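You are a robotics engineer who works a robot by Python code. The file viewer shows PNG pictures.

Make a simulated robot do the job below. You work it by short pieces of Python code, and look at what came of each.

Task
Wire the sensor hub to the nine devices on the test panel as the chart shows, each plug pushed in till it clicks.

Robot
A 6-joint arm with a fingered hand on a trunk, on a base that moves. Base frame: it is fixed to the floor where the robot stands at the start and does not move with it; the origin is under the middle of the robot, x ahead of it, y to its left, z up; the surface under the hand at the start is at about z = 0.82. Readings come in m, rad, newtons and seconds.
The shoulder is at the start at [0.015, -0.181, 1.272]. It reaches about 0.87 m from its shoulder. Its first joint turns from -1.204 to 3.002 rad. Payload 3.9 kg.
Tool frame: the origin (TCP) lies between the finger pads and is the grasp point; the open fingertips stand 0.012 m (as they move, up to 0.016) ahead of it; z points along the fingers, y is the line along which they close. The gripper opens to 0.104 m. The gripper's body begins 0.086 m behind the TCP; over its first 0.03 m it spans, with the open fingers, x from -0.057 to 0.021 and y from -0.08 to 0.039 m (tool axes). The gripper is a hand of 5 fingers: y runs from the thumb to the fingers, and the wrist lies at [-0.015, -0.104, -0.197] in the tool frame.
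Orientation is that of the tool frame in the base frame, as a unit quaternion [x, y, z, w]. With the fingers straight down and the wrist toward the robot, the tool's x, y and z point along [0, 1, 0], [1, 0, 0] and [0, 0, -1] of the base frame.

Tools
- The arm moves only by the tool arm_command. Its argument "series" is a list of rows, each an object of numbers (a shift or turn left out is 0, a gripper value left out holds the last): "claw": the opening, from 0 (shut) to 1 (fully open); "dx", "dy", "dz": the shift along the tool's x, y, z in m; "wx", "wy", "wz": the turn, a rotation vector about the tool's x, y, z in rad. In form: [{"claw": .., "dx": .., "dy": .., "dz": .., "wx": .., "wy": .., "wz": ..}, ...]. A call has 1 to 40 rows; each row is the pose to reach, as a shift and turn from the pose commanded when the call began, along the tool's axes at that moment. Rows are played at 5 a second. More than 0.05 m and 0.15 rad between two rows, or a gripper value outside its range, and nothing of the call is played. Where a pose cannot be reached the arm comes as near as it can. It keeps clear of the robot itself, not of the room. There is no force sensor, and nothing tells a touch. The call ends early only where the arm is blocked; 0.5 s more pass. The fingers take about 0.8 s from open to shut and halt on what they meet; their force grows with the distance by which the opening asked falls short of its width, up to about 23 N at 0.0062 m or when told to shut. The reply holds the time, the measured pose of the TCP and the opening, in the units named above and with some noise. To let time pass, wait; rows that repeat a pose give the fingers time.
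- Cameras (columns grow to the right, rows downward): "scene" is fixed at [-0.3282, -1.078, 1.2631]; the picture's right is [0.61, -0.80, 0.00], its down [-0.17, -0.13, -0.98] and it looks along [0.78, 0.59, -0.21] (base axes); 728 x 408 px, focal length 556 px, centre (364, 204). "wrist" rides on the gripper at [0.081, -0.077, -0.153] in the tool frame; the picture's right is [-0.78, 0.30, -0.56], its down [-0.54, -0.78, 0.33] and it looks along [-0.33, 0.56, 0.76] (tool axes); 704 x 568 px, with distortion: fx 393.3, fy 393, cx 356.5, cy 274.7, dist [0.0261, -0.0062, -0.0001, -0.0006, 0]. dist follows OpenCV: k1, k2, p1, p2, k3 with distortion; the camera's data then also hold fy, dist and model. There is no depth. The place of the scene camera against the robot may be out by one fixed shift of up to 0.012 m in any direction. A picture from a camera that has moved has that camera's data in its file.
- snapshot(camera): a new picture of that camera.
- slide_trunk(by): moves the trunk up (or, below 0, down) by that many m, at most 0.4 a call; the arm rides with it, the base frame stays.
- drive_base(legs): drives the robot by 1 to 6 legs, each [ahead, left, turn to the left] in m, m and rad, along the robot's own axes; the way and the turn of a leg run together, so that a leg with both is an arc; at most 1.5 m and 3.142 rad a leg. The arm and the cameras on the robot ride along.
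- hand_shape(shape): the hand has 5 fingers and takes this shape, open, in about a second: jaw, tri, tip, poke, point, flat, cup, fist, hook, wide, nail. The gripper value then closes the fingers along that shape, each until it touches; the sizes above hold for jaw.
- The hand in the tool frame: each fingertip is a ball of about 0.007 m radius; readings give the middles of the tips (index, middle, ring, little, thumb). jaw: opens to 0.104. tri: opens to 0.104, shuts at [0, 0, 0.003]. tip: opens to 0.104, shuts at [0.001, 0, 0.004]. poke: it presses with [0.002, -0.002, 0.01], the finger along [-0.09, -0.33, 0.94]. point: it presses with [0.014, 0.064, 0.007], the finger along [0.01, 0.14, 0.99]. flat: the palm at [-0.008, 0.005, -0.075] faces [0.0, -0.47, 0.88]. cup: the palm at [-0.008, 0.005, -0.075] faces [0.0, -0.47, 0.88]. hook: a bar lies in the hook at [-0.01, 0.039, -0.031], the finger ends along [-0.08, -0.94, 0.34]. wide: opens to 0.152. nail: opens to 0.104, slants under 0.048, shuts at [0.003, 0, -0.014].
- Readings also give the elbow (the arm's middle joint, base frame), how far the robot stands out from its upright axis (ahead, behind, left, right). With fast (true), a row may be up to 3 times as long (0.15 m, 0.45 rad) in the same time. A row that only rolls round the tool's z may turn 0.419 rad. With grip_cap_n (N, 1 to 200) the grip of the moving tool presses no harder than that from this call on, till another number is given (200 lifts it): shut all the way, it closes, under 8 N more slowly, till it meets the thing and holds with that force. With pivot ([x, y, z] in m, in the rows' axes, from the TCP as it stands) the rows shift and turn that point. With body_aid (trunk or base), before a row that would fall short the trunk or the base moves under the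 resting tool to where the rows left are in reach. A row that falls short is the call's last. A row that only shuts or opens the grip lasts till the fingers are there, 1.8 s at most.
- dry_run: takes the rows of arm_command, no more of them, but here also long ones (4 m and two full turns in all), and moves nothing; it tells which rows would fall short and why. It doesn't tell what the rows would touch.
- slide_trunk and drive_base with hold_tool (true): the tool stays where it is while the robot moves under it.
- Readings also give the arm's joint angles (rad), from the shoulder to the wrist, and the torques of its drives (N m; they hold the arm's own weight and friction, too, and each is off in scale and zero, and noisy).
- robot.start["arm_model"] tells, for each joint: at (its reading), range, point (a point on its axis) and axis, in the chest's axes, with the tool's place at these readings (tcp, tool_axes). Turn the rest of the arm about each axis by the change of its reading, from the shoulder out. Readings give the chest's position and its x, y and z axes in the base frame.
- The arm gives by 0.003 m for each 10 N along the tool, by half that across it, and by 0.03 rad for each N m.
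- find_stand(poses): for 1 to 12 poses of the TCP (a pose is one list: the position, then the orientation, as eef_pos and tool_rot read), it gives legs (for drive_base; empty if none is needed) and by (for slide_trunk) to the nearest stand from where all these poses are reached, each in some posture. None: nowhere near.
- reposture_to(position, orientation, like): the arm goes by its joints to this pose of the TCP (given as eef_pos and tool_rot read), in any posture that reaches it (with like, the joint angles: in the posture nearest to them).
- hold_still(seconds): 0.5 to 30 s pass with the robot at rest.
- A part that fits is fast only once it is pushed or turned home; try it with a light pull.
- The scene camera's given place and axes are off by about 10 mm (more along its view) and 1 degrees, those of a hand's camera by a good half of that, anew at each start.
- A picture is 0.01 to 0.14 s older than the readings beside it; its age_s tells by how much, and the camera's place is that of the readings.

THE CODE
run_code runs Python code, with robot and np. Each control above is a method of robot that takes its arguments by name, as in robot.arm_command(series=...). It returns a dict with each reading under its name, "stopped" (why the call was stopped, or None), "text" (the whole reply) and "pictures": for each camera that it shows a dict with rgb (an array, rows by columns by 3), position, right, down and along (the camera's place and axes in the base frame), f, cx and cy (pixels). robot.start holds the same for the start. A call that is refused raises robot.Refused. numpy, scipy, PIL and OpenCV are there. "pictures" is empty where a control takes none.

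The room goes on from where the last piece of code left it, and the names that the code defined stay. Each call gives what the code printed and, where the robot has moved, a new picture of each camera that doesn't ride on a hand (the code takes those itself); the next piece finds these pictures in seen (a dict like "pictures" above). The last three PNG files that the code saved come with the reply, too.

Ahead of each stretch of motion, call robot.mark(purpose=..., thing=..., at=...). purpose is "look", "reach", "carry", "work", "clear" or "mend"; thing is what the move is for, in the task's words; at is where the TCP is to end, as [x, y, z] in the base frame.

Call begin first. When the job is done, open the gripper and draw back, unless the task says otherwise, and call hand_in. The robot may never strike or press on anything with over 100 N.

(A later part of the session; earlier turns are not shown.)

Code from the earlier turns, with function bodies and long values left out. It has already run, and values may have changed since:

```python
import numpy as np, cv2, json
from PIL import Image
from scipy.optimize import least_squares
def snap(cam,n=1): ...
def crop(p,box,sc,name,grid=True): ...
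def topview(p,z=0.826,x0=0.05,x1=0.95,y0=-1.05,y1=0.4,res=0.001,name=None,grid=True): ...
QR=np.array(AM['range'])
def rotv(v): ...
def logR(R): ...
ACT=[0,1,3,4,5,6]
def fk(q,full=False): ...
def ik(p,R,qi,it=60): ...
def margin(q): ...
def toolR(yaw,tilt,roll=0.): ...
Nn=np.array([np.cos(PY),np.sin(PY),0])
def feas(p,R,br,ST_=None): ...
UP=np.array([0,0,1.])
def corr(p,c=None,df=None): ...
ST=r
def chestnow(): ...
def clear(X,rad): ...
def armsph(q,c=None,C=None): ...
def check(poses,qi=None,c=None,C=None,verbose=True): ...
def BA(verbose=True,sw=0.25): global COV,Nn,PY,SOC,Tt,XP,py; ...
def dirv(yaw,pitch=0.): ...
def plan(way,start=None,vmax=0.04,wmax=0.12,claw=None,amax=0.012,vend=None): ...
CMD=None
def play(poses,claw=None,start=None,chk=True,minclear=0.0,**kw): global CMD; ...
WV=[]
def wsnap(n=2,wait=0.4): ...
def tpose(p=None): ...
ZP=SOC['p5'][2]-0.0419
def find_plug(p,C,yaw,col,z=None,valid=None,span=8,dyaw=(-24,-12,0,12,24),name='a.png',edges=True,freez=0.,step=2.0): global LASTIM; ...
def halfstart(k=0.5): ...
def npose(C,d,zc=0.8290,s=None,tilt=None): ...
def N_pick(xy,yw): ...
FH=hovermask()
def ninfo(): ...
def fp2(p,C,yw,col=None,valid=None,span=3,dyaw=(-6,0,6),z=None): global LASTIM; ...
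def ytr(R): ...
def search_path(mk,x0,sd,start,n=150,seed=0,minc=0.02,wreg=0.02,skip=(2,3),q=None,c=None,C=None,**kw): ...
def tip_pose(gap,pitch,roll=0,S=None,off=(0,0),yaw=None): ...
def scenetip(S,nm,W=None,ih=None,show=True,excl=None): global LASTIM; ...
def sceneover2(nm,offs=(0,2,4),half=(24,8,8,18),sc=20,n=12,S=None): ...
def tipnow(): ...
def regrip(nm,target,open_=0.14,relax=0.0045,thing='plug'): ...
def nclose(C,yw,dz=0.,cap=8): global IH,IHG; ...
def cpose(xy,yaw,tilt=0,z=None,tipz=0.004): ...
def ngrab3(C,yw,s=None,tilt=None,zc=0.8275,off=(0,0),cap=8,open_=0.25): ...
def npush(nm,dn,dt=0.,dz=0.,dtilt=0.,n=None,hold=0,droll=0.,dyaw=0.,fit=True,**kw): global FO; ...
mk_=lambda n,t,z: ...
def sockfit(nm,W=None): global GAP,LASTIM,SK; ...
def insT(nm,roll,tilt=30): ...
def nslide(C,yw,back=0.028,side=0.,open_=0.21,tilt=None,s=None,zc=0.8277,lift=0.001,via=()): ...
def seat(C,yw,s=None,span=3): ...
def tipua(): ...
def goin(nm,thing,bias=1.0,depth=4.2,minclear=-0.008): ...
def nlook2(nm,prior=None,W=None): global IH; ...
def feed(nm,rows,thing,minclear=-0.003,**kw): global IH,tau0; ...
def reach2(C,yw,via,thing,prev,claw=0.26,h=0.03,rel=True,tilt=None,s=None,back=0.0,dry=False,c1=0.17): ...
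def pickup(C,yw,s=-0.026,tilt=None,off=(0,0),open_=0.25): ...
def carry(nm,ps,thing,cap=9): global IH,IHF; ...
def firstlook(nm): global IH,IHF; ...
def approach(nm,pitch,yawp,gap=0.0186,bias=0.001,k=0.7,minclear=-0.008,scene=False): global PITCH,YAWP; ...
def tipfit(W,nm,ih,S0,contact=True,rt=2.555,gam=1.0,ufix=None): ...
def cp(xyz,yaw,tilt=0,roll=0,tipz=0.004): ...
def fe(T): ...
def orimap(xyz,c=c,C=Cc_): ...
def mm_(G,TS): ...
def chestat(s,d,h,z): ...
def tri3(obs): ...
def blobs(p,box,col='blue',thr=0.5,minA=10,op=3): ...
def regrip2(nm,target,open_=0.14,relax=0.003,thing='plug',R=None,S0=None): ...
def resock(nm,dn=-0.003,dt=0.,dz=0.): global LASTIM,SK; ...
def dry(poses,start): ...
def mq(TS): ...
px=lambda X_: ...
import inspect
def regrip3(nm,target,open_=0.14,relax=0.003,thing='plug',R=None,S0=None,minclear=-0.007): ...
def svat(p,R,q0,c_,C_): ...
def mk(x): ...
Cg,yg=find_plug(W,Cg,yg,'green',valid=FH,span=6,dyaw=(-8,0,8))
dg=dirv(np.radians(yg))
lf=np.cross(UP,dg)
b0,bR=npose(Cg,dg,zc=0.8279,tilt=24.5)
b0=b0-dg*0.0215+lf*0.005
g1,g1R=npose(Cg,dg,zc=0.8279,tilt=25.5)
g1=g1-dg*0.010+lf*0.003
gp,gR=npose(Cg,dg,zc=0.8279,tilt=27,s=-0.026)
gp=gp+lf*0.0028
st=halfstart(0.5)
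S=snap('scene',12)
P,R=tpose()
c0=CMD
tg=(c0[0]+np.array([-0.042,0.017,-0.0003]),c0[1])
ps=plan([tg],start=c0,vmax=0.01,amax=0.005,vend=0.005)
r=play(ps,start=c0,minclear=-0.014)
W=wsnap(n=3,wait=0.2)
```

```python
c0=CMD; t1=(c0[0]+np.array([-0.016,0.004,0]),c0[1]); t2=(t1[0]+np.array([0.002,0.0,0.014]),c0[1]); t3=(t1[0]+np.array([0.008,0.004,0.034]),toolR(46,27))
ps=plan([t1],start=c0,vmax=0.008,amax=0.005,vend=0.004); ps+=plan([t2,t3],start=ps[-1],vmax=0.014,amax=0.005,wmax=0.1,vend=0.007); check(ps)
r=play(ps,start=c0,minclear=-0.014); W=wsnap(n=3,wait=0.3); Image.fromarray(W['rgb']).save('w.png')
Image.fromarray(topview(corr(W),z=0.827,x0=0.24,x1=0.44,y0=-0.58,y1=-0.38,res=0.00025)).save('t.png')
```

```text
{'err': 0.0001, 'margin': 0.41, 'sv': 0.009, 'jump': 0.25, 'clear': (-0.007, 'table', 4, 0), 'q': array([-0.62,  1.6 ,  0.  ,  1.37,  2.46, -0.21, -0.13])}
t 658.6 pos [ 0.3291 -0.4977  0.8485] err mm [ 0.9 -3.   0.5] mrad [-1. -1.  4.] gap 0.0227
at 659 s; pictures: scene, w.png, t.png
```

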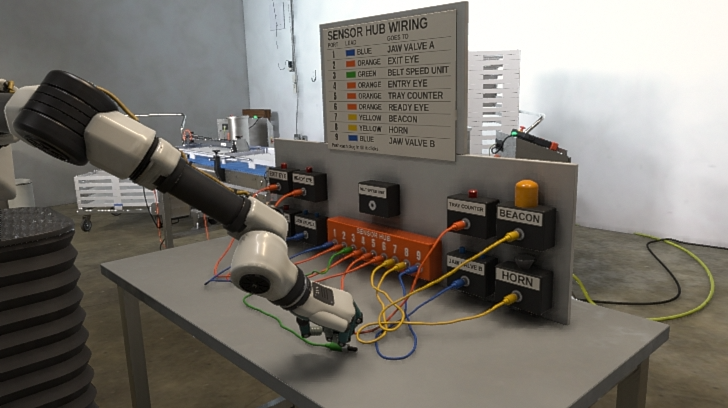

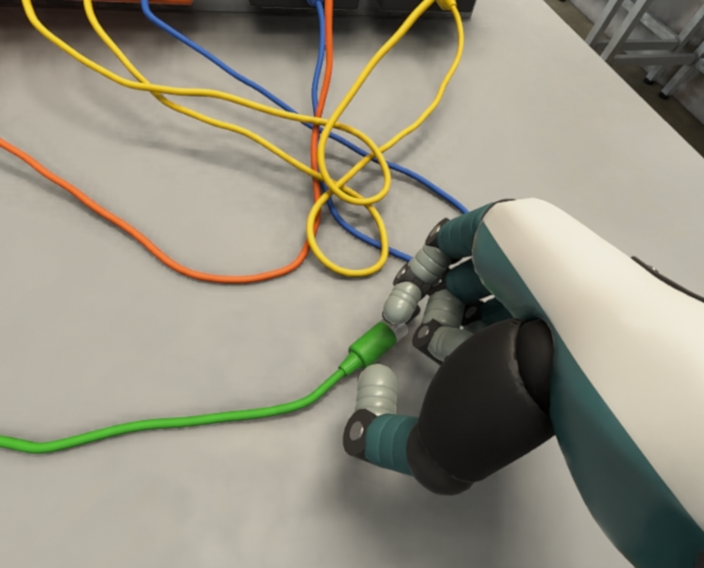

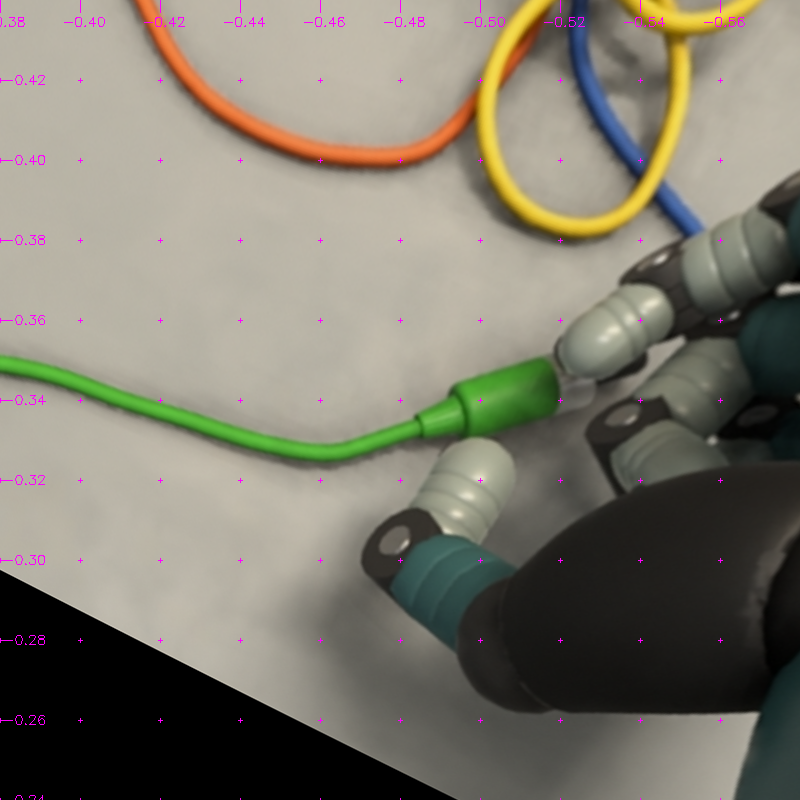

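```python
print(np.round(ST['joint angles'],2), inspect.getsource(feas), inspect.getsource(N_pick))
Cg,yg=find_plug(W,np.array([0.346,-0.526,ZP]),-72,'green',valid=FH,span=6,dyaw=(-10,0,10))
S=snap('scene',12); Cs,ys=find_plug(S,Cg,yg,'green',edges=False,name='b.png',span=4,dyaw=(-6,0,6))
c_,C_=chestnow(); dg=dirv(np.radians(yg)); gp,gR=npose(Cg,dg,zc=0.828)
rng=np.random.default_rng(0); sols=[]
for i in range(60):
    qi=rng.uniform(QR[:,0],QR[:,1]); q,er=ik(C_.T@(gp-c_),C_.T@gR,qi,it=120)
    if er<1e-3 and not any(np.abs(q-s).max()<0.05 for s in sols): sols.append(q); print(svat(gp,gR,q,c_,C_),round(margin(q),2),clear(*armsph(q,c_,C_)))
```

```text
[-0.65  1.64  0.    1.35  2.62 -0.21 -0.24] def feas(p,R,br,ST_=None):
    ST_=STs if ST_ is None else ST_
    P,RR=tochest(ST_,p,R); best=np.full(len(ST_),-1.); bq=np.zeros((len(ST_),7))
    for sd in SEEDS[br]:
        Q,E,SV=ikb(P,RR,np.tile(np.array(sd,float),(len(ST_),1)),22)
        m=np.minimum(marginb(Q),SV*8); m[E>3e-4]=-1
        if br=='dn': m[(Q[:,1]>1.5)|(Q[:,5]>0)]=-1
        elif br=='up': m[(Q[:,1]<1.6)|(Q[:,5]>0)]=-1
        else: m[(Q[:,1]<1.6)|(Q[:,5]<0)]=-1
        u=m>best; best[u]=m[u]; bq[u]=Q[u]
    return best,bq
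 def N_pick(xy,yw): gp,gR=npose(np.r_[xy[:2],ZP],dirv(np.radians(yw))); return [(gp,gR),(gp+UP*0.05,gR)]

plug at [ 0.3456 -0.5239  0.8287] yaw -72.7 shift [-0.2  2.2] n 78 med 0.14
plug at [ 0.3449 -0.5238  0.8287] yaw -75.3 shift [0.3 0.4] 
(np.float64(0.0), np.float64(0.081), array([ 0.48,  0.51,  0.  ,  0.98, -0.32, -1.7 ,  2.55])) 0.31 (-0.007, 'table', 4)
at 659 s; pictures: a.png, b.png
```

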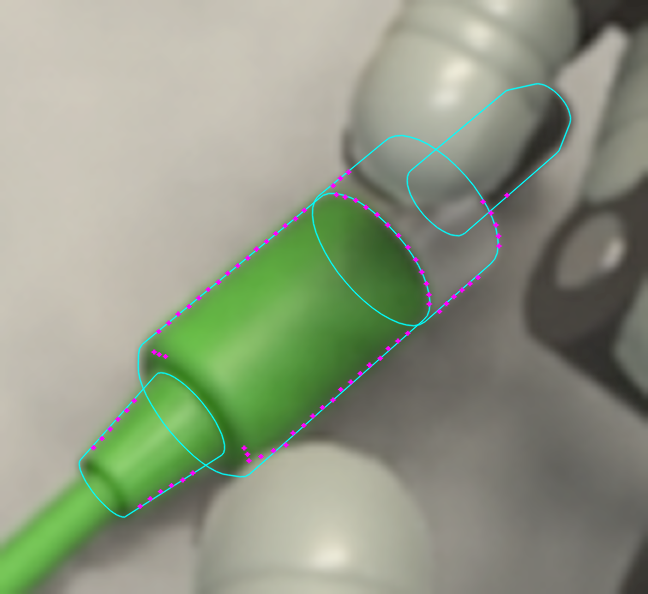

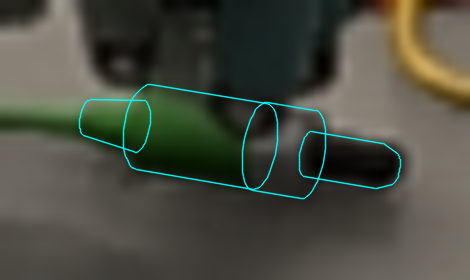

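```python
def Jof(q):
    pc,Rc,pts,axs=fk(q,True); return np.r_[np.cross(axs,pc-pts).T,0.3*axs.T]
qn=np.array(ST['joint angles']); qg=sols[0]
for q in (qn,qg,np.array([-0.62,1.6,0,1.37,2.46,-0.21,-0.13]),np.array([-0.04,1.16,0,1.12,1.83,-0.72,-0.19])): print(np.linalg.det(Jof(q)).round(5),np.linalg.svd(Jof(q),compute_uv=False)[-1].round(3))
qh,_=ik(C_.T@(gp+UP*0.036-c_),C_.T@gR,qg)
for f in np.linspace(0,1,13):
    q=qn+(qh-qn)*f; p_,R_=fk(q); print(q.round(2),(c_+C_@p_).round(3),ytr(C_@R_).round(0),np.linalg.det(Jof(q)).round(5),np.linalg.svd(Jof(q),compute_uv=False)[-1].round(3),clear(*armsph(q,c_,C_)))
```

```text
-3e-05 0.008
-0.00087 0.081
-4e-05 0.009
-0.00026 0.048
[-0.65  1.64  0.    1.35  2.62 -0.21 -0.24] [ 0.33  -0.494  0.852] [46. 27. -0.] -3e-05 0.008 (0.031, 'table', 4)
[-0.56  1.55  0.    1.33  2.37 -0.34 -0.01] [ 0.32  -0.492  0.848] [45. 31.  5.] -5e-05 0.013 (0.023, 'table', 4)
[-0.46  1.46  0.    1.31  2.13 -0.47  0.21] [ 0.309 -0.491  0.838] [42. 32. 11.] -9e-05 0.022 (0.01, 'table', 4)
[-0.37  1.37  0.    1.29  1.89 -0.61  0.44] [ 0.298 -0.492  0.824] [37. 32. 18.] -0.00014 0.032 (-0.007, 'table', 4)
[-0.28  1.28  0.    1.27  1.64 -0.74  0.67] [ 0.29  -0.495  0.807] [30. 29. 23.] -0.0002 0.04 (-0.01, 'table', 3)
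[-0.18  1.18  0.    1.25  1.4  -0.87  0.9 ] [ 0.284 -0.499  0.79 ] [20. 24. 27.] -0.00027 0.046 (-0.015, 'table', 2)
[-0.09  1.09  0.    1.22  1.16 -1.    1.13] [ 0.282 -0.504  0.775] [ 7. 17. 29.] -0.00035 0.052 (-0.016, 'table', 2)
[ 0.01  1.    0.    1.2   0.92 -1.14  1.36] [ 0.284 -0.51   0.764] [-7. 11. 27.] -0.00043 0.058 (-0.016, 'table', 2)
[ 0.1   0.91  0.    1.18  0.67 -1.27  1.59] [ 0.29  -0.515  0.76 ] [-21.   8.  23.] -0.00051 0.064 (-0.016, 'table', 2)
[ 0.2   0.82  0.    1.16  0.43 -1.4   1.82] [ 0.299 -0.519  0.765] [-34.   7.  16.] -0.0006 0.07 (-0.016, 'table', 2)
[ 0.29  0.72  0.    1.14  0.19 -1.53  2.05] [ 0.311 -0.52   0.781] [-47.  11.   9.] -0.00068 0.075 (-0.01, 'table', 3)
[ 0.38  0.63  0.    1.12 -0.05 -1.66  2.28] [ 0.325 -0.516  0.809] [-60.  18.   4.] -0.00077 0.081 (-0.007, 'table', 4)
[ 0.48  0.54  0.    1.1  -0.3  -1.8   2.51] [ 0.34  -0.504  0.851] [-73.  29.   0.] -0.00086 0.088 (0.029, 'table', 4)
at 659 s; pictures: none, as the robot has not moved
```

```python
qs_,_=ik(C_.T@(CMD[0]-c_),C_.T@CMD[1],qn)
print(qs_.round(2))
hv=(gp+UP*0.034,gR); qh,_=ik(C_.T@(hv[0]-c_),C_.T@hv[1],qg)
Nk=22; tt=np.linspace(0,1,Nk+1); ss=tt*tt*(3-2*tt)*0.5+tt*0.5
basis=np.stack([np.sin(np.pi*k*ss) for k in (1,2,3)],1)
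def path(x):
    Q=qn[None]+(qh-qn)[None]*ss[:,None]; Q[:,ACT]+=basis@x.reshape(3,6); return Q
def res(x):
    Q=path(x); F=[fk(q) for q in Q]; Pw=np.array([c_+C_@f[0] for f in F]); ang=np.array([np.linalg.norm(logR(F[i+1][1]@F[i][1].T)) for i in range(Nk)])
    ref=CMD[0][None]+(hv[0]-CMD[0])[None]*ss[:,None]+UP[None]*0.02*np.sin(np.pi*ss)[:,None]
    cl=np.array([clear(*armsph(q,c_,C_))[0] for q in Q]); want=0.028+0.012*np.sin(np.pi*ss)
    return np.r_[np.diff(Q,axis=0).ravel()*1.0,((Pw-ref)*np.array([5,5,10])).ravel(),np.maximum(0,want-cl)*40,ang*2.0]
so=least_squares(res,np.zeros(18),max_nfev=25); Q=path(so.x)
PS=[(c_+C_@fk(q)[0],C_@fk(q)[1]) for q in Q]
# start exactly from the commanded pose
d0=CMD[0]-PS[0][0]; w0=logR(CMD[1]@PS[0][1].T)
PS=[(p+d0*(1-s),rotv(w0*(1-s))@R) for (p,R),s in zip(PS,ss)]
for i,(q,(p,R)) in enumerate(zip(Q,PS)): print(q.round(2),p.round(3),ytr(R).round(0),np.linalg.svd(Jof(q),compute_uv=False)[-1].round(3),clear(*armsph(q,c_,C_)),round(np.linalg.norm(logR(R@PS[max(0,i-1)][1].T)),3))
check(PS[1:])
```

```text
[-0.63  1.61  0.    1.37  2.48 -0.21 -0.14]
[-0.65  1.64  0.    1.35  2.62 -0.21 -0.24] [ 0.328 -0.495  0.848] [46. 27. -0.] 0.008 (0.031, 'table', 4) 0.0
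[-0.63  1.62  0.    1.36  2.49 -0.24 -0.11] [ 0.328 -0.494  0.849] [45. 28.  2.] 0.009 (0.03, 'table', 4) 0.044
[-0.6   1.6   0.    1.37  2.34 -0.28  0.06] [ 0.327 -0.494  0.85 ] [44. 29.  5.] 0.009 (0.03, 'table', 4) 0.053
[-0.56  1.57  0.    1.38  2.17 -0.33  0.25] [ 0.327 -0.494  0.851] [42. 30.  7.] 0.01 (0.03, 'table', 4) 0.062
[-0.52  1.54  0.    1.39  1.98 -0.38  0.46] [ 0.327 -0.496  0.853] [39. 30. 10.] 0.012 (0.03, 'table', 4) 0.073
[-0.48  1.51  0.    1.4   1.8  -0.45  0.67] [ 0.328 -0.499  0.855] [35. 29. 13.] 0.013 (0.031, 'table', 4) 0.084
[-0.43  1.47  0.    1.42  1.61 -0.52  0.88] [ 0.33  -0.502  0.857] [30. 28. 16.] 0.015 (0.033, 'table', 4) 0.095
[-0.38  1.44  0.    1.44  1.44 -0.61  1.08] [ 0.332 -0.505  0.86 ] [24. 26. 18.] 0.017 (0.036, 'table', 4) 0.103
[-0.33  1.4   0.    1.46  1.29 -0.72  1.27] [ 0.335 -0.508  0.862] [18. 24. 19.] 0.019 (0.039, 'table', 4) 0.108
[-0.28  1.36  0.    1.49  1.14 -0.83  1.42] [ 0.336 -0.508  0.864] [11. 21. 19.] 0.023 (0.042, 'table', 4) 0.109
[-0.22  1.3   0.    1.52  1.02 -0.95  1.56] [ 0.338 -0.507  0.866] [ 5. 19. 18.] 0.028 (0.044, 'table', 9) 0.107
[-0.16  1.24  0.    1.54  0.89 -1.08  1.67] [ 0.338 -0.504  0.866] [-1. 17. 17.] 0.034 (0.045, 'table', 9) 0.104
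[-0.1   1.17  0.    1.57  0.77 -1.2   1.76] [ 0.339 -0.502  0.866] [-7. 16. 16.] 0.041 (0.046, 'table', 9) 0.104
[-0.04  1.1   0.    1.58  0.65 -1.32  1.84] [ 0.34  -0.5    0.865] [-13.  16.  14.] 0.048 (0.046, 'table', 9) 0.11
[ 0.02  1.02  0.    1.57  0.53 -1.42  1.91] [ 0.341 -0.501  0.864] [-20.  16.  12.] 0.056 (0.046, 'table', 9) 0.122
[ 0.09  0.94  0.    1.54  0.4  -1.51  1.99] [ 0.341 -0.503  0.863] [-27.  17.  10.] 0.064 (0.046, 'table', 9) 0.135
[ 0.15  0.86  0.    1.5   0.28 -1.58  2.07] [ 0.341 -0.507  0.861] [-35.  18.   8.] 0.072 (0.043, 'table', 4) 0.145
[ 0.22  0.79  0.    1.43  0.16 -1.64  2.15] [ 0.339 -0.511  0.858] [-43.  20.   7.] 0.079 (0.04, 'table', 4) 0.148
[ 0.28  0.72  0.    1.36  0.04 -1.69  2.23] [ 0.338 -0.513  0.854] [-51.  22.   5.] 0.084 (0.036, 'table', 4) 0.144
[ 0.34  0.66  0.    1.29 -0.06 -1.72  2.31] [ 0.337 -0.513  0.851] [-58.  23.   4.] 0.087 (0.032, 'table', 4) 0.132
[ 0.39  0.62  0.    1.21 -0.15 -1.75  2.39] [ 0.337 -0.512  0.849] [-64.  25.   2.] 0.088 (0.029, 'table', 4) 0.115
[ 0.44  0.57  0.    1.15 -0.23 -1.77  2.45] [ 0.338 -0.509  0.848] [-69.  27.   1.] 0.088 (0.027, 'table', 4) 0.096
[ 0.48  0.54  0.    1.09 -0.3  -1.79  2.51] [ 0.34  -0.504  0.849] [-73.  29.   0.] 0.087 (0.027, 'table', 4) 0.075
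{'err': 0.0001, 'margin': 0.22, 'sv': 0.01, 'jump': 0.2, 'clear': (0.026, 'table', 4, 1), 'q': array([ 0.48,  0.54,  0.  ,  1.09, -0.3 , -1.79,  2.51])}
at 659 s; pictures: none, as the robot has not moved
```

```python
basis=np.stack([np.sin(np.pi*k*ss) for k in (1,2,3,4)],1)
def path(x):
    Q=qn[None]+(qh-qn)[None]*ss[:,None]; Q[:,ACT]+=basis@x.reshape(4,6); return Q
def res(x):
    Q=path(x); F=[fk(q) for q in Q]; Pw=np.array([c_+C_@f[0] for f in F]); W_=np.array([logR(F[i+1][1]@F[i][1].T) for i in range(Nk)])
    ref=CMD[0][None]+(hv[0]-CMD[0])[None]*ss[:,None]+UP[None]*0.015*np.sin(np.pi*ss)[:,None]
    cl=np.array([clear(*armsph(q,c_,C_))[0] for q in Q]); want=0.024+0.012*np.sin(np.pi*ss)
    sv=np.array([np.linalg.svd(Jof(q),compute_uv=False)[-1] for q in Q])
    return np.r_[np.diff(Q,axis=0).ravel()*1.2,((Pw-ref)*np.array([2,2,6])).ravel(),np.maximum(0,want-cl)*40,W_.ravel()*2.5,np.maximum(0,np.minimum(0.05,0.008+0.17*ss)-sv)*30,np.diff(Pw,2,axis=0).ravel()*30]
so=least_squares(res,np.r_[so.x,np.zeros(6)] if len(so.x)==18 else so.x,max_nfev=25); Q=path(so.x)
PS=[(c_+C_@fk(q)[0],C_@fk(q)[1]) for q in Q]
d0=CMD[0]-PS[0][0]; w0=logR(CMD[1]@PS[0][1].T)
PS=[(p+d0*(1-s),rotv(w0*(1-s))@R) for (p,R),s in zip(PS,ss)]
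for i,(q,(p,R)) in enumerate(zip(Q,PS)): print(q.round(2),p.round(3),ytr(R).round(0),np.linalg.svd(Jof(q),compute_uv=False)[-1].round(3),clear(*armsph(q,c_,C_)),round(np.linalg.norm(logR(R@PS[max(0,i-1)][1].T)),3))
check(PS[1:]); _=dry(PS[1:],CMD)
```

```text
[-0.65  1.64  0.    1.35  2.62 -0.21 -0.24] [ 0.328 -0.495  0.848] [46. 27. -0.] 0.008 (0.031, 'table', 4) 0.0
[-0.58  1.59  0.    1.34  2.45 -0.26 -0.1 ] [ 0.329 -0.499  0.852] [45. 29.  1.] 0.01 (0.033, 'table', 4) 0.052
[-0.5   1.52  0.    1.33  2.25 -0.32  0.08] [ 0.331 -0.503  0.854] [43. 32.  3.] 0.015 (0.032, 'table', 4) 0.06
[-0.41  1.44  0.    1.32  2.03 -0.39  0.27] [ 0.334 -0.508  0.854] [40. 33.  5.] 0.023 (0.03, 'table', 4) 0.068
[-0.32  1.36  0.    1.32  1.81 -0.47  0.47] [ 0.339 -0.512  0.852] [37. 34.  8.] 0.033 (0.027, 'table', 3) 0.076
[-0.23  1.29  0.    1.31  1.59 -0.55  0.67] [ 0.346 -0.517  0.85 ] [33. 34. 10.] 0.04 (0.024, 'table', 4) 0.084
[-0.15  1.23  0.    1.31  1.4  -0.63  0.84] [ 0.354 -0.521  0.849] [28. 33. 12.] 0.043 (0.023, 'table', 4) 0.088
[-0.09  1.19  0.    1.31  1.23 -0.72  1.  ] [ 0.36  -0.525  0.85 ] [23. 31. 13.] 0.047 (0.024, 'table', 4) 0.09
[-0.04  1.15  0.    1.32  1.1  -0.8   1.14] [ 0.364 -0.528  0.852] [18. 29. 14.] 0.05 (0.027, 'table', 4) 0.093
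[-0.01  1.13  0.    1.34  0.98 -0.88  1.27] [ 0.366 -0.531  0.854] [12. 27. 15.] 0.052 (0.03, 'table', 4) 0.098
[ 0.02  1.1   0.    1.36  0.86 -0.96  1.41] [ 0.366 -0.532  0.856] [ 6. 25. 15.] 0.055 (0.033, 'table', 4) 0.106
[ 0.05  1.07  0.    1.38  0.75 -1.05  1.54] [ 0.366 -0.533  0.857] [-1. 24. 15.] 0.058 (0.035, 'table', 4) 0.113
[ 0.08  1.02  0.    1.39  0.63 -1.14  1.67] [ 0.365 -0.534  0.858] [-8. 23. 14.] 0.062 (0.036, 'table', 4) 0.117
[ 0.11  0.97  0.    1.41  0.51 -1.23  1.77] [ 0.365 -0.533  0.858] [-15.  22.  13.] 0.067 (0.038, 'table', 4) 0.118
[ 0.15  0.92  0.    1.41  0.4  -1.32  1.86] [ 0.364 -0.532  0.859] [-21.  22.  11.] 0.072 (0.039, 'table', 4) 0.116
[ 0.19  0.86  0.    1.4   0.28 -1.4   1.94] [ 0.362 -0.53   0.858] [-27.  21.   9.] 0.076 (0.039, 'table', 4) 0.116
[ 0.24  0.8   0.    1.37  0.18 -1.48  2.01] [ 0.359 -0.528  0.856] [-34.  21.   7.] 0.081 (0.037, 'table', 4) 0.12
[ 0.28  0.74  0.    1.33  0.08 -1.56  2.09] [ 0.355 -0.526  0.854] [-41.  22.   6.] 0.084 (0.035, 'table', 4) 0.127
[ 0.33  0.69  0.    1.28 -0.02 -1.62  2.17] [ 0.35  -0.523  0.851] [-49.  22.   4.] 0.086 (0.032, 'table', 4) 0.131
[ 0.37  0.65  0.    1.23 -0.1  -1.67  2.26] [ 0.346 -0.519  0.849] [-56.  24.   3.] 0.088 (0.03, 'table', 4) 0.131
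[ 0.41  0.6   0.    1.18 -0.18 -1.72  2.36] [ 0.343 -0.515  0.848] [-62.  25.   2.] 0.088 (0.028, 'table', 4) 0.122
[ 0.45  0.57  0.    1.13 -0.24 -1.76  2.44] [ 0.341 -0.51   0.848] [-68.  27.   1.] 0.088 (0.027, 'table', 4) 0.107
[ 0.48  0.54  0.    1.09 -0.3  -1.79  2.51] [ 0.34  -0.504  0.849] [-73.  29.   0.] 0.087 (0.027, 'table', 4) 0.088
{'err': 0.0001, 'margin': 0.22, 'sv': 0.012, 'jump': 0.21, 'clear': (0.02, 'table', 4, 5), 'q': array([ 0.48,  0.54,  0.  ,  1.09, -0.3 , -1.79,  2.51])}
every row is in reach
fingertips at the last pose, as now bent (base frame): [[0.32, -0.507, 0.865], [0.332, -0.475, 0.887], [0.331, -0.456, 0.888], [0.328, -0.444, 0.887], [0.355, -0.494, 0.865]]
at 659 s; pictures: scene
```

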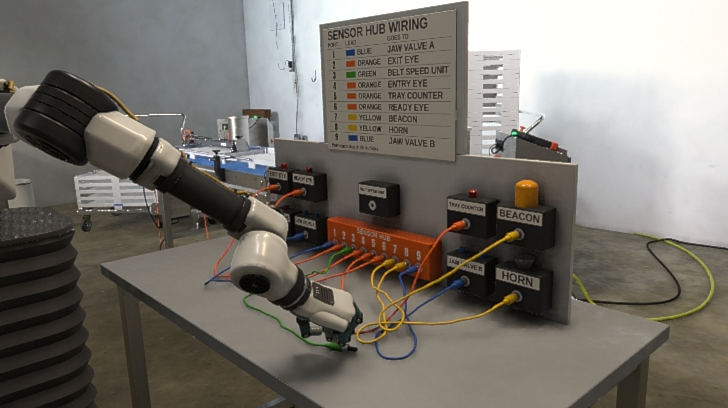

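```python
PS2=[(p+UP*0.004*np.sin(np.pi*s)*min(1,s*4),R) for (p,R),s in zip(PS,ss)][1:]
robot.mark(purpose='reach',thing='other green plug',at=gp.tolist())
r=play(PS2,start=CMD,claw=0.24,minclear=0.0); print(np.round(ST['joint angles'],2))
W=wsnap(n=3,wait=0.3); Image.fromarray(W['rgb']).save('w.png')
Cg,yg=fp2(W,Cg,yg,span=4); Image.fromarray(LASTIM).save('a.png')
```

```text
t 663.4 pos [ 0.3391 -0.5042  0.8503] err mm [-0.4  0.2  1.7] mrad [-3.  2.  4.] gap 0.0256
[ 0.46  0.54  0.    1.13 -0.3  -1.81  2.51]
plug at [ 0.3464 -0.5248  0.8287] yaw -72.6 shift [ 0.8 -1. ] inliers 87
at 663 s; pictures: scene, w.png, a.png
```

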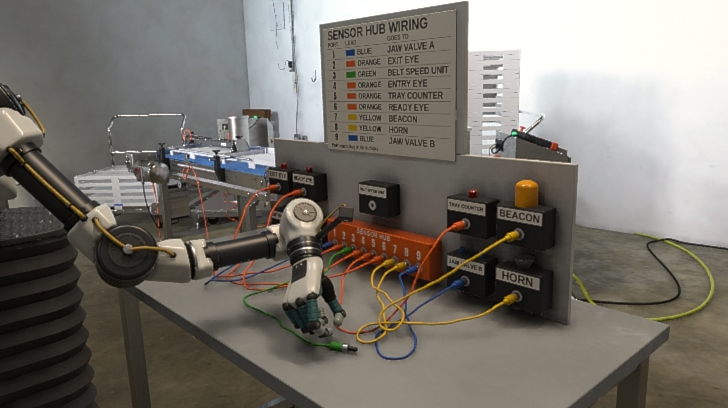

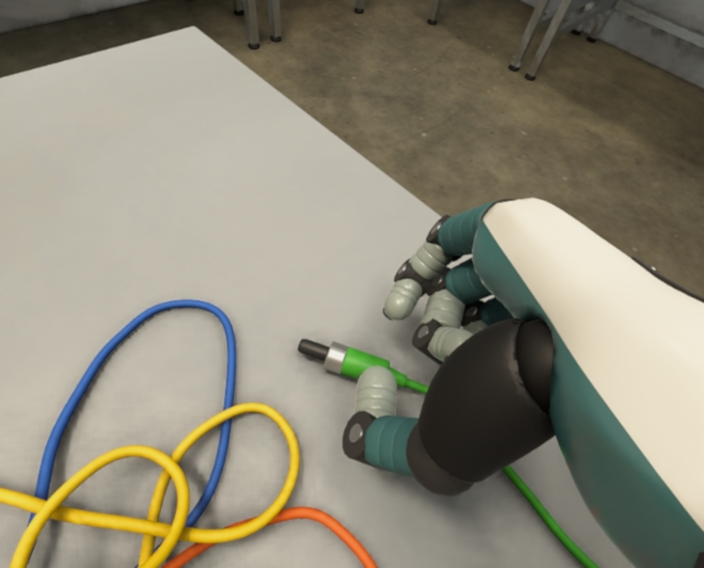

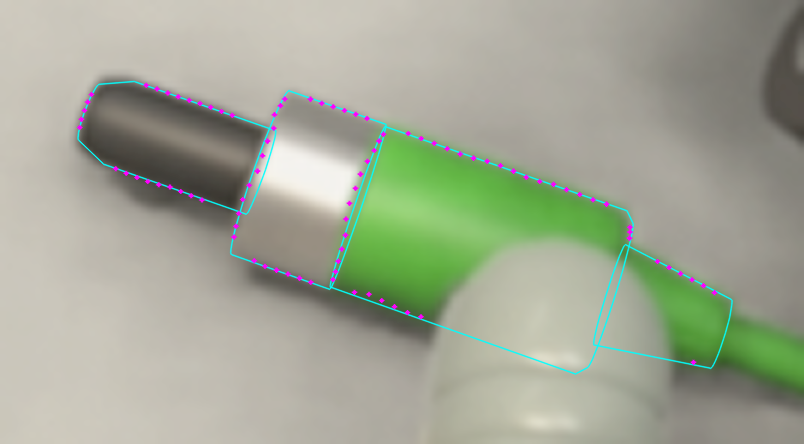

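```python
Cc,yc,zt=ngrab3(Cg,yg,s=-0.0262,zc=0.8282,open_=0.22)
Image.fromarray(LASTIM).save('a.png'); Image.fromarray(WV[-1]['rgb']).save('w.png')
```

```text
curled tips [[-9.0, -4.0, -47.0], [-25.0, -7.0, -56.0], [-36.0, -8.0, -63.0]] pos err [-2.3 -1.   0.9]
plug at [ 0.3458 -0.5247  0.8287] yaw -72.4 shift [-0.7  0.1] inliers 91
plug - pinch (tool) [-1.2 -0.4  0.1] tips z [0.8302 0.8296]
at 665 s; pictures: scene, a.png, w.png
```

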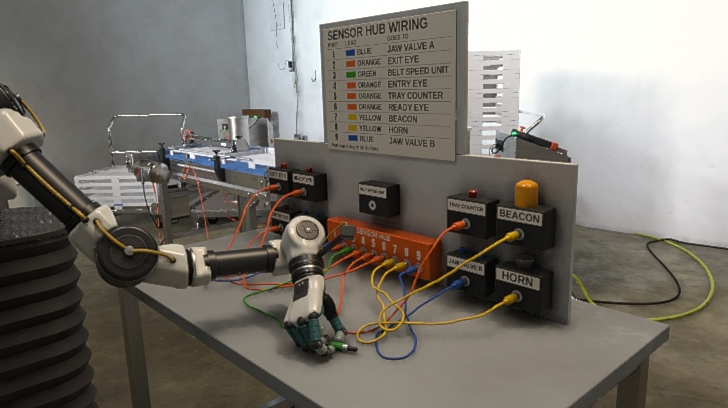

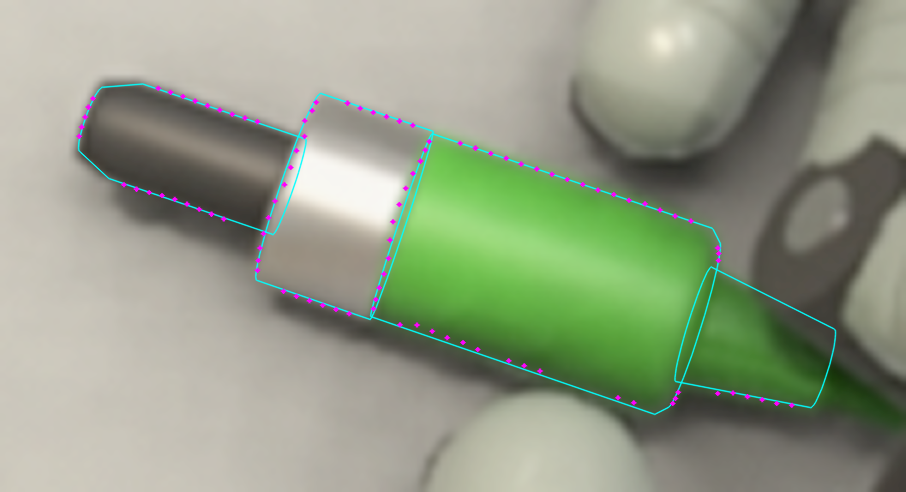

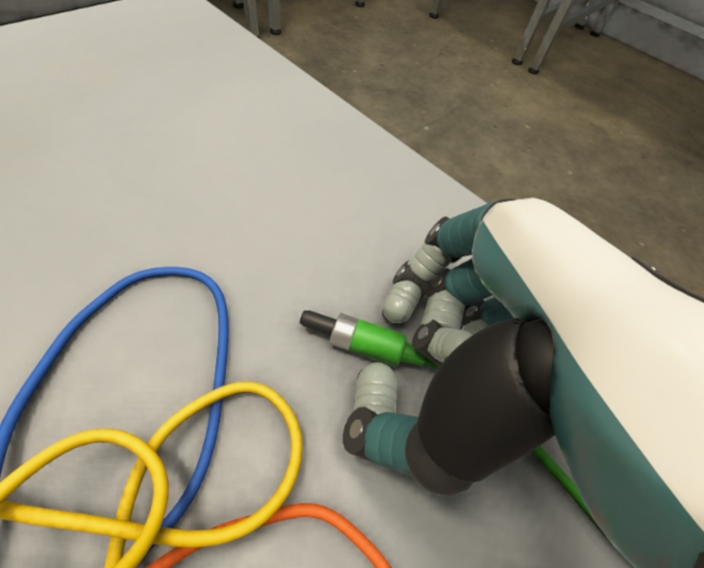

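```python
W=nclose(Cc,yc,dz=-0.0009,cap=8)
Image.fromarray(LASTIM).save('a.png')
```

```text
tcp off [ 0.7 -1.6  1.4]
t 666.6 plug z 0.8279 tips above plug 2.5 2.4 tips s -25.0 y plug -1.0 tips 11.0 -14.5 level at tilt 28.0 yaw 1.5 reading 10.5
score 65
at 667 s; pictures: scene, a.png
```

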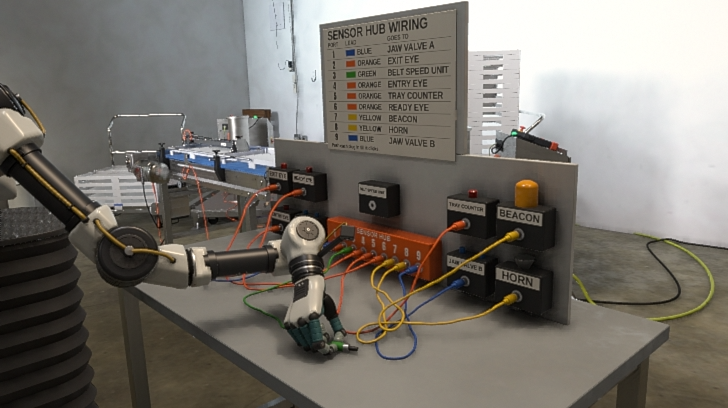

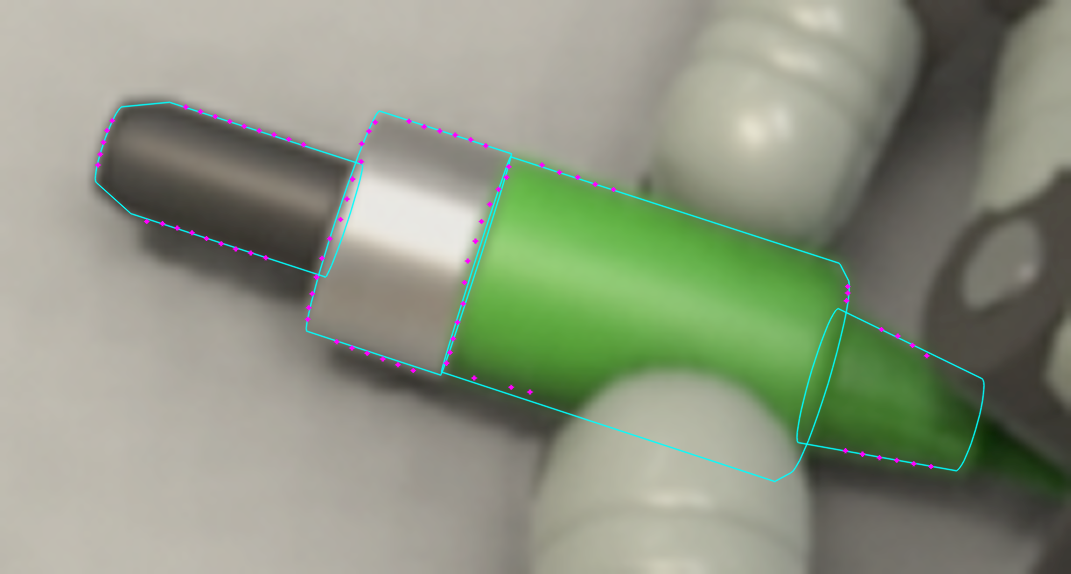

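```python
nm='BELT'; SK=SOC[nm].copy(); ROLL=6; PITCH=-2; YAWP=0
pre=tip_pose(0.033,PITCH,ROLL); print(pre[0],ytr(pre[1]))
def mk(x):
    return [(CMD[0]+UP*0.022+np.array([0.0,0.003,0]),CMD[1]),
            (np.array(x[0:3]),toolR(*x[3:6])),(np.array(x[6:9]),toolR(*x[9:12])),
            (pre[0]-Nn*0.03-UP*0.002,pre[1]),pre]
x0=[0.39,-0.43,0.905,-55,28,2, 0.52,-0.335,0.965,-25,27,5]
sd=[0.01,0.01,0.005,5,2,3,0.01,0.01,0.005,5,2,3]
ps,x=search_path(mk,x0,sd,CMD,n=120,minc=0.025,skip=(4,3),vmax=0.032,wmax=0.125,amax=0.007,vend=0.006)
for p,R in ps: print(p.round(3),ytr(R).round(0))
_=dry(ps,CMD)
```

```text
[ 0.6408 -0.3144  0.9791] [-11.9633  25.8915   5.998 ]
cost 0.34 [  0.394  -0.429   0.898 -47.124  27.399   1.343   0.525  -0.335   0.963 -28.739  28.152   6.684] 18 rows
{'err': 0.0, 'margin': 0.18, 'sv': 0.083, 'jump': 0.13, 'clear': (-0.001, 'table', 4, 0), 'q': array([ 0.93,  0.12,  0.  ,  1.03, -0.46, -1.5 ,  1.64])}
[ 0.34  -0.504  0.821] [-73.  29.  -0.]
[ 0.341 -0.501  0.833] [-72.  29.   0.]
[ 0.349 -0.49   0.846] [-69.  29.   0.]
[ 0.361 -0.473  0.86 ] [-63.  28.   0.]
[ 0.376 -0.454  0.877] [-56.  28.   1.]
[ 0.393 -0.435  0.892] [-50.  28.   1.]
[ 0.412 -0.417  0.906] [-45.  27.   2.]
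[ 0.435 -0.4    0.918] [-41.  27.   3.]
[ 0.458 -0.383  0.93 ] [-38.  28.   4.]
[ 0.481 -0.367  0.941] [-35.  28.   5.]
[ 0.505 -0.35   0.953] [-32.  28.   6.]
[ 0.53  -0.336  0.962] [-27.  28.   6.]
[ 0.558 -0.325  0.969] [-22.  27.   6.]
[ 0.585 -0.317  0.973] [-17.  27.   6.]
[ 0.607 -0.311  0.976] [-13.  26.   6.]
[ 0.624 -0.311  0.978] [-12.  26.   6.]
[ 0.635 -0.313  0.979] [-12.  26.   6.]
[ 0.641 -0.314  0.979] [-12.  26.   6.]
every row is in reach
fingertips at the last pose, as now bent (base frame): [[0.635, -0.326, 0.994], [0.61, -0.309, 1.024], [0.593, -0.302, 1.025], [0.581, -0.299, 1.026], [0.638, -0.302, 0.998]]
at 667 s; pictures: scene
```

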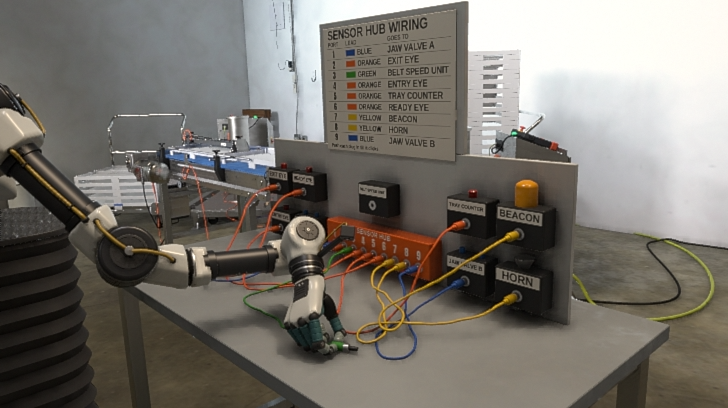

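```python
W=carry(nm,ps,'green lead to BELT SPEED UNIT',cap=10); ninfo()
```

```text
t 670.5 pos [ 0.6399 -0.3147  0.9812] err mm [-0.9 -0.3  2.1] mrad [0. 1. 4.] gap 0.0086
t 670.5 plug z 0.9925 tips above plug 2.1 1.2 tips s -24.8 y plug -1.7 tips 11.0 -13.6 level at tilt 27.4 yaw 2.1 reading 8.6
rings ['BELT'] score 71 socket - model [ 0.5 -0.4  0.2]
collar (n,t,z) mm [-32.16   0.66   1.08] tip [-16.17   0.89   0.71] yaw,pitch deg [ 0.83 -1.3 ]
-6 [ 0.5  0.   0.3 -0.1] level tilt 21.9 yaw 4.6 score 60.6 {0: -0.35, 1: 0.12, 2: -0.23, 3: 0.09, 4: 0.09, 5: -0.07, 6: 0.49, 7: -0.37, 8: -1.37, 10: 0.03, 12: 0.5, 14: -0.05}
-3 [ 0.2  0.   0.9 -0. ] level tilt 24.6 yaw 3.4 score 67.5 {0: -0.2, 1: 0.06, 2: -0.04, 3: -0.04, 4: 0.23, 5: -0.18, 6: 0.42, 7: -0.3, 8: -0.43, 10: -0.02, 12: 0.31, 14: 0.16}
0 [ 0. -0.  0.  0.] level tilt 27.4 yaw 2.1 score 71.4 {0: -0.14, 1: 0.02, 2: -0.01, 3: -0.04, 4: 0.19, 5: -0.18, 6: 0.14, 7: -0.1, 8: 0.02, 10: -0.24, 12: -0.04, 14: 0.51}
3 [-0.2 -0.  -1.   0. ] level tilt 30.1 yaw 0.9 score 66.6 {0: -0.02, 1: 0.03, 2: -0.02, 3: -0.04, 4: 0.14, 5: -0.13, 6: -0.12, 7: 0.09, 8: 0.72, 10: -0.24, 12: -0.18, 14: 0.98}
6 [-0.5 -0.  -0.4  0.1] level tilt 32.9 yaw -0.4 score 61.8 {0: 0.19, 1: -0.06, 2: 0.17, 3: -0.21, 4: 0.24, 5: -0.29, 6: -0.19, 7: 0.11, 10: -0.03, 12: -0.12, 14: 0.94}
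t 670.5 plug z 0.9925 tips above plug 2.1 1.2 tips s -24.8 y plug -1.7 tips 11.0 -13.6 level at tilt 27.4 yaw 2.1 reading 8.6
at 671 s; pictures: scene, a.png, w.png
```

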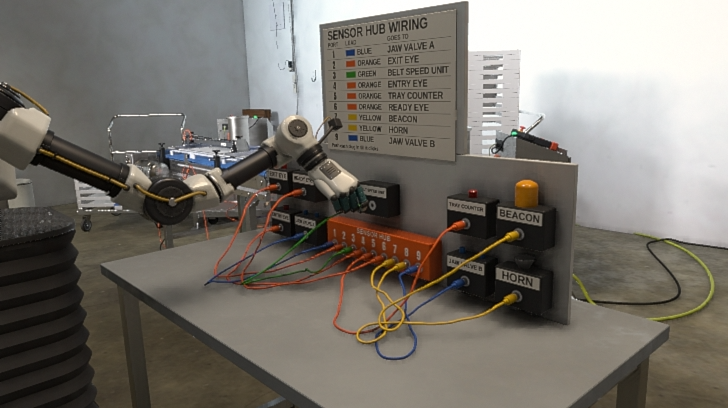

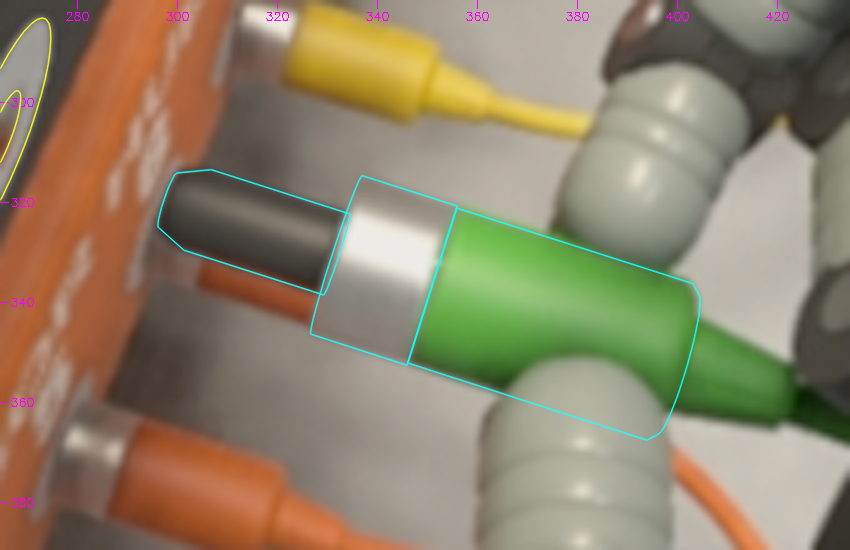

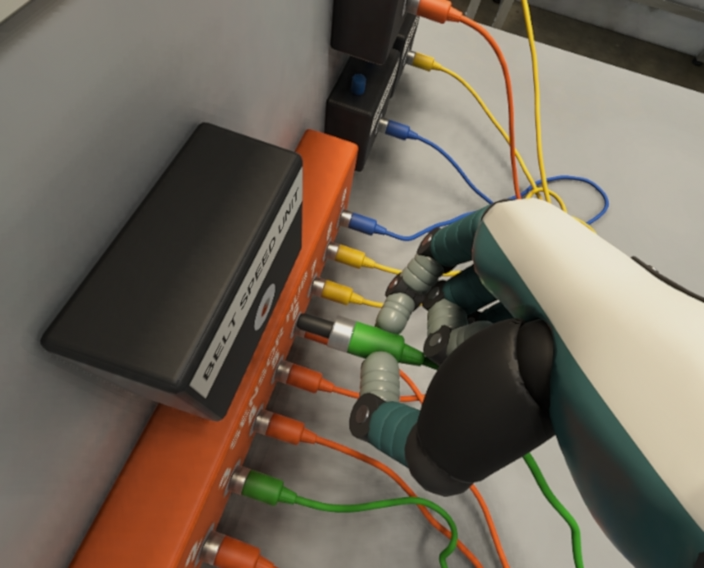

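```python
approach(nm,1.2,0.8,gap=0.019,bias=0,k=0.5)
S=snap('scene',12); o=scenetip(S,nm); Image.fromarray(LASTIM).save('b.png'); Image.fromarray(sceneover2(nm,offs=(-2,0,2),half=(24,12,8,14),S=S)).save('s.png')
```

```text
pose err [-0.8 -0.5  2. ] hand [-11.6  28.2   6.1]
t 671.6 plug z 0.9919 tips above plug 2.1 1.2 tips s -24.8 y plug -1.8 tips 11.0 -13.6 level at tilt 27.3 yaw 1.9 reading 8.6
rings [] score 63 socket - model [-0.4 -1.1  0.3]
collar (n,t,z) mm [-18.83   0.04   1.56] tip [-2.84  0.23  1.87] yaw,pitch deg [0.68 1.14]
tip n -2.8 u 1.8 a -0.4; grip u 0.9 a -0.6 u [0.33 0.94]
scene: ring px [ 0.01 -0.22] pin farther from hand cam by 1.08 +- 0.44 mm, blur 0.44 rms 12.3 -> tip (n,t,z) [-2.81 -0.12  0.86]
at 672 s; pictures: scene, a.png, b.png, s.png
```

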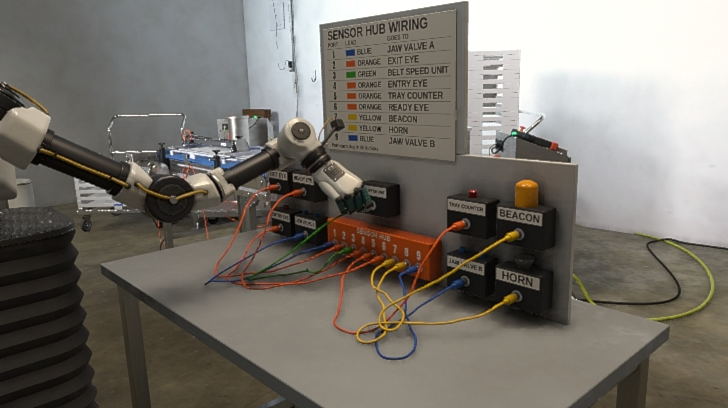

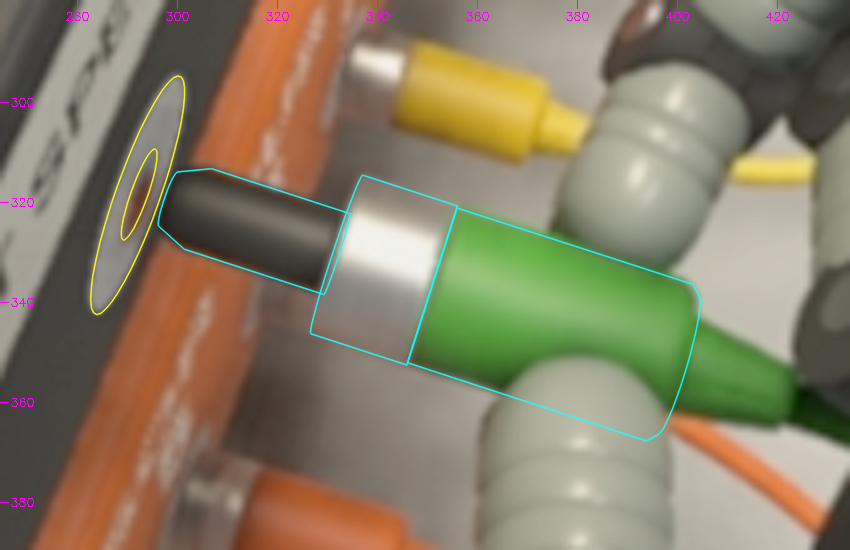

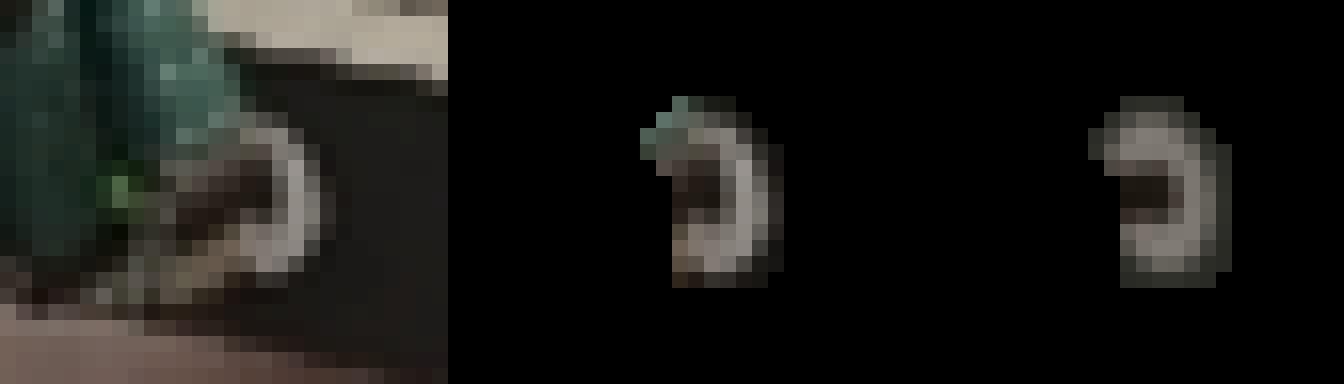

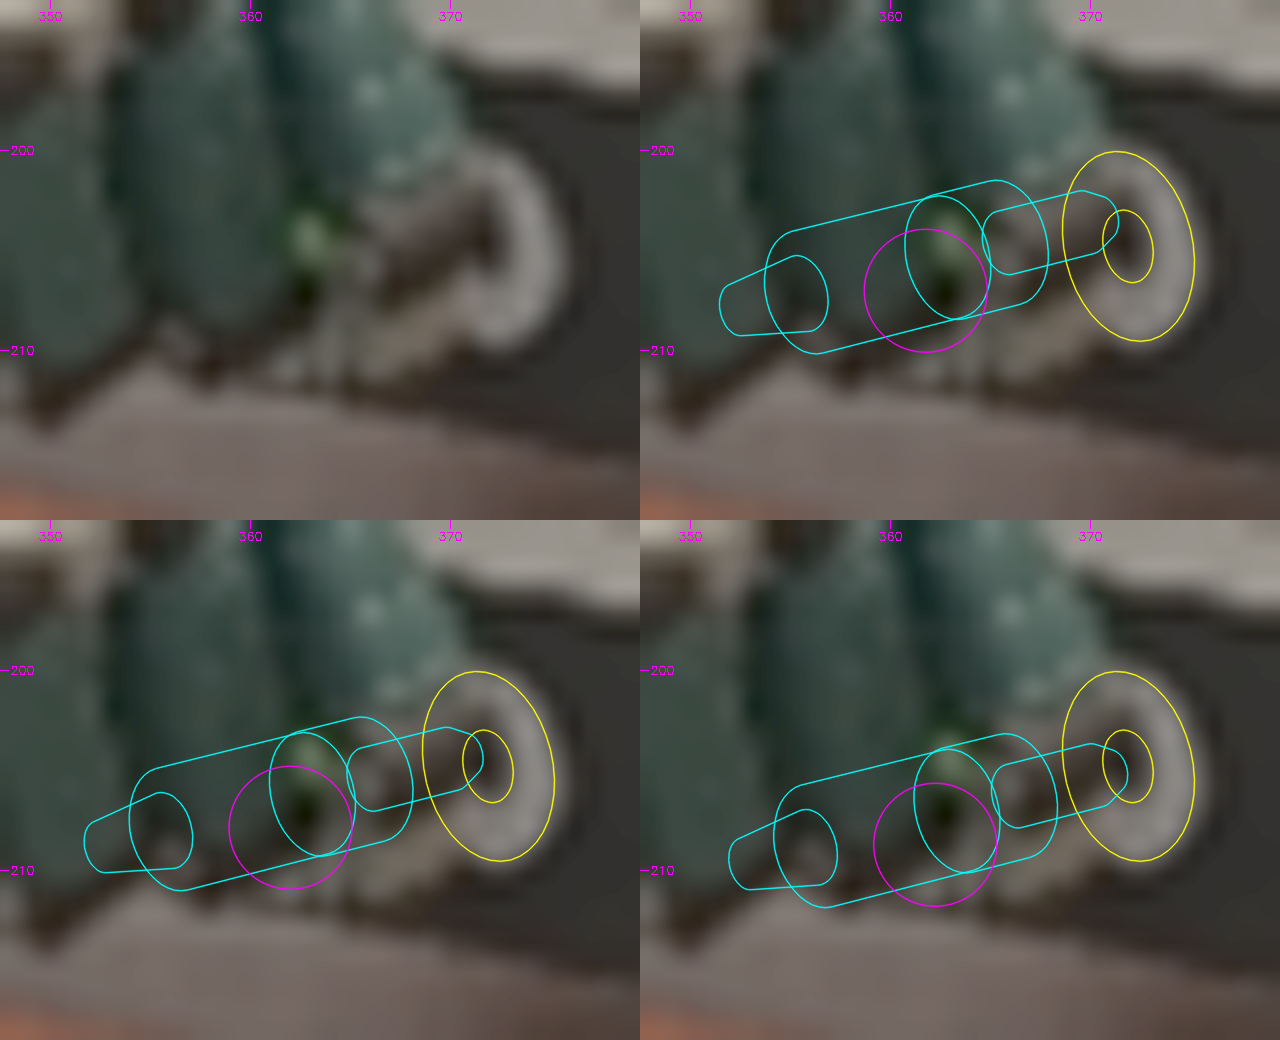

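```python
t=goin(nm,'green plug into BELT SPEED UNIT',bias=0.3,depth=4.6); ninfo()
```

```text
tip n -2.8 u 1.8 a -0.4; grip u 0.9 a -0.6 u [0.33 0.94]
force [ 6.6  0.2 -0.7] pose err [-1.2 -1.1 -3.4] clear (0.032, 'BELT', 9, 0)
t 673.5 plug z 0.9871 tips above plug 2.1 2.3 tips s -23.5 y plug -1.4 tips 11.0 -12.6 level at tilt 26.8 yaw 2.4 reading 8.9
rings [] score 58 socket - model [-0.4 -1.1  0.3]
collar (n,t,z) mm [-14.88  -1.16  -2.97] tip [ 1.11 -0.89 -2.51] yaw,pitch deg [1.   1.64]
tip n 1.1 u -2.7 a -0.0; grip u -4.0 a -0.3 u [0.33 0.94]
t 673.5 plug z 0.9871 tips above plug 2.1 2.3 tips s -23.5 y plug -1.4 tips 11.0 -12.6 level at tilt 26.8 yaw 2.4 reading 8.9
at 673 s; pictures: scene, a.png
```

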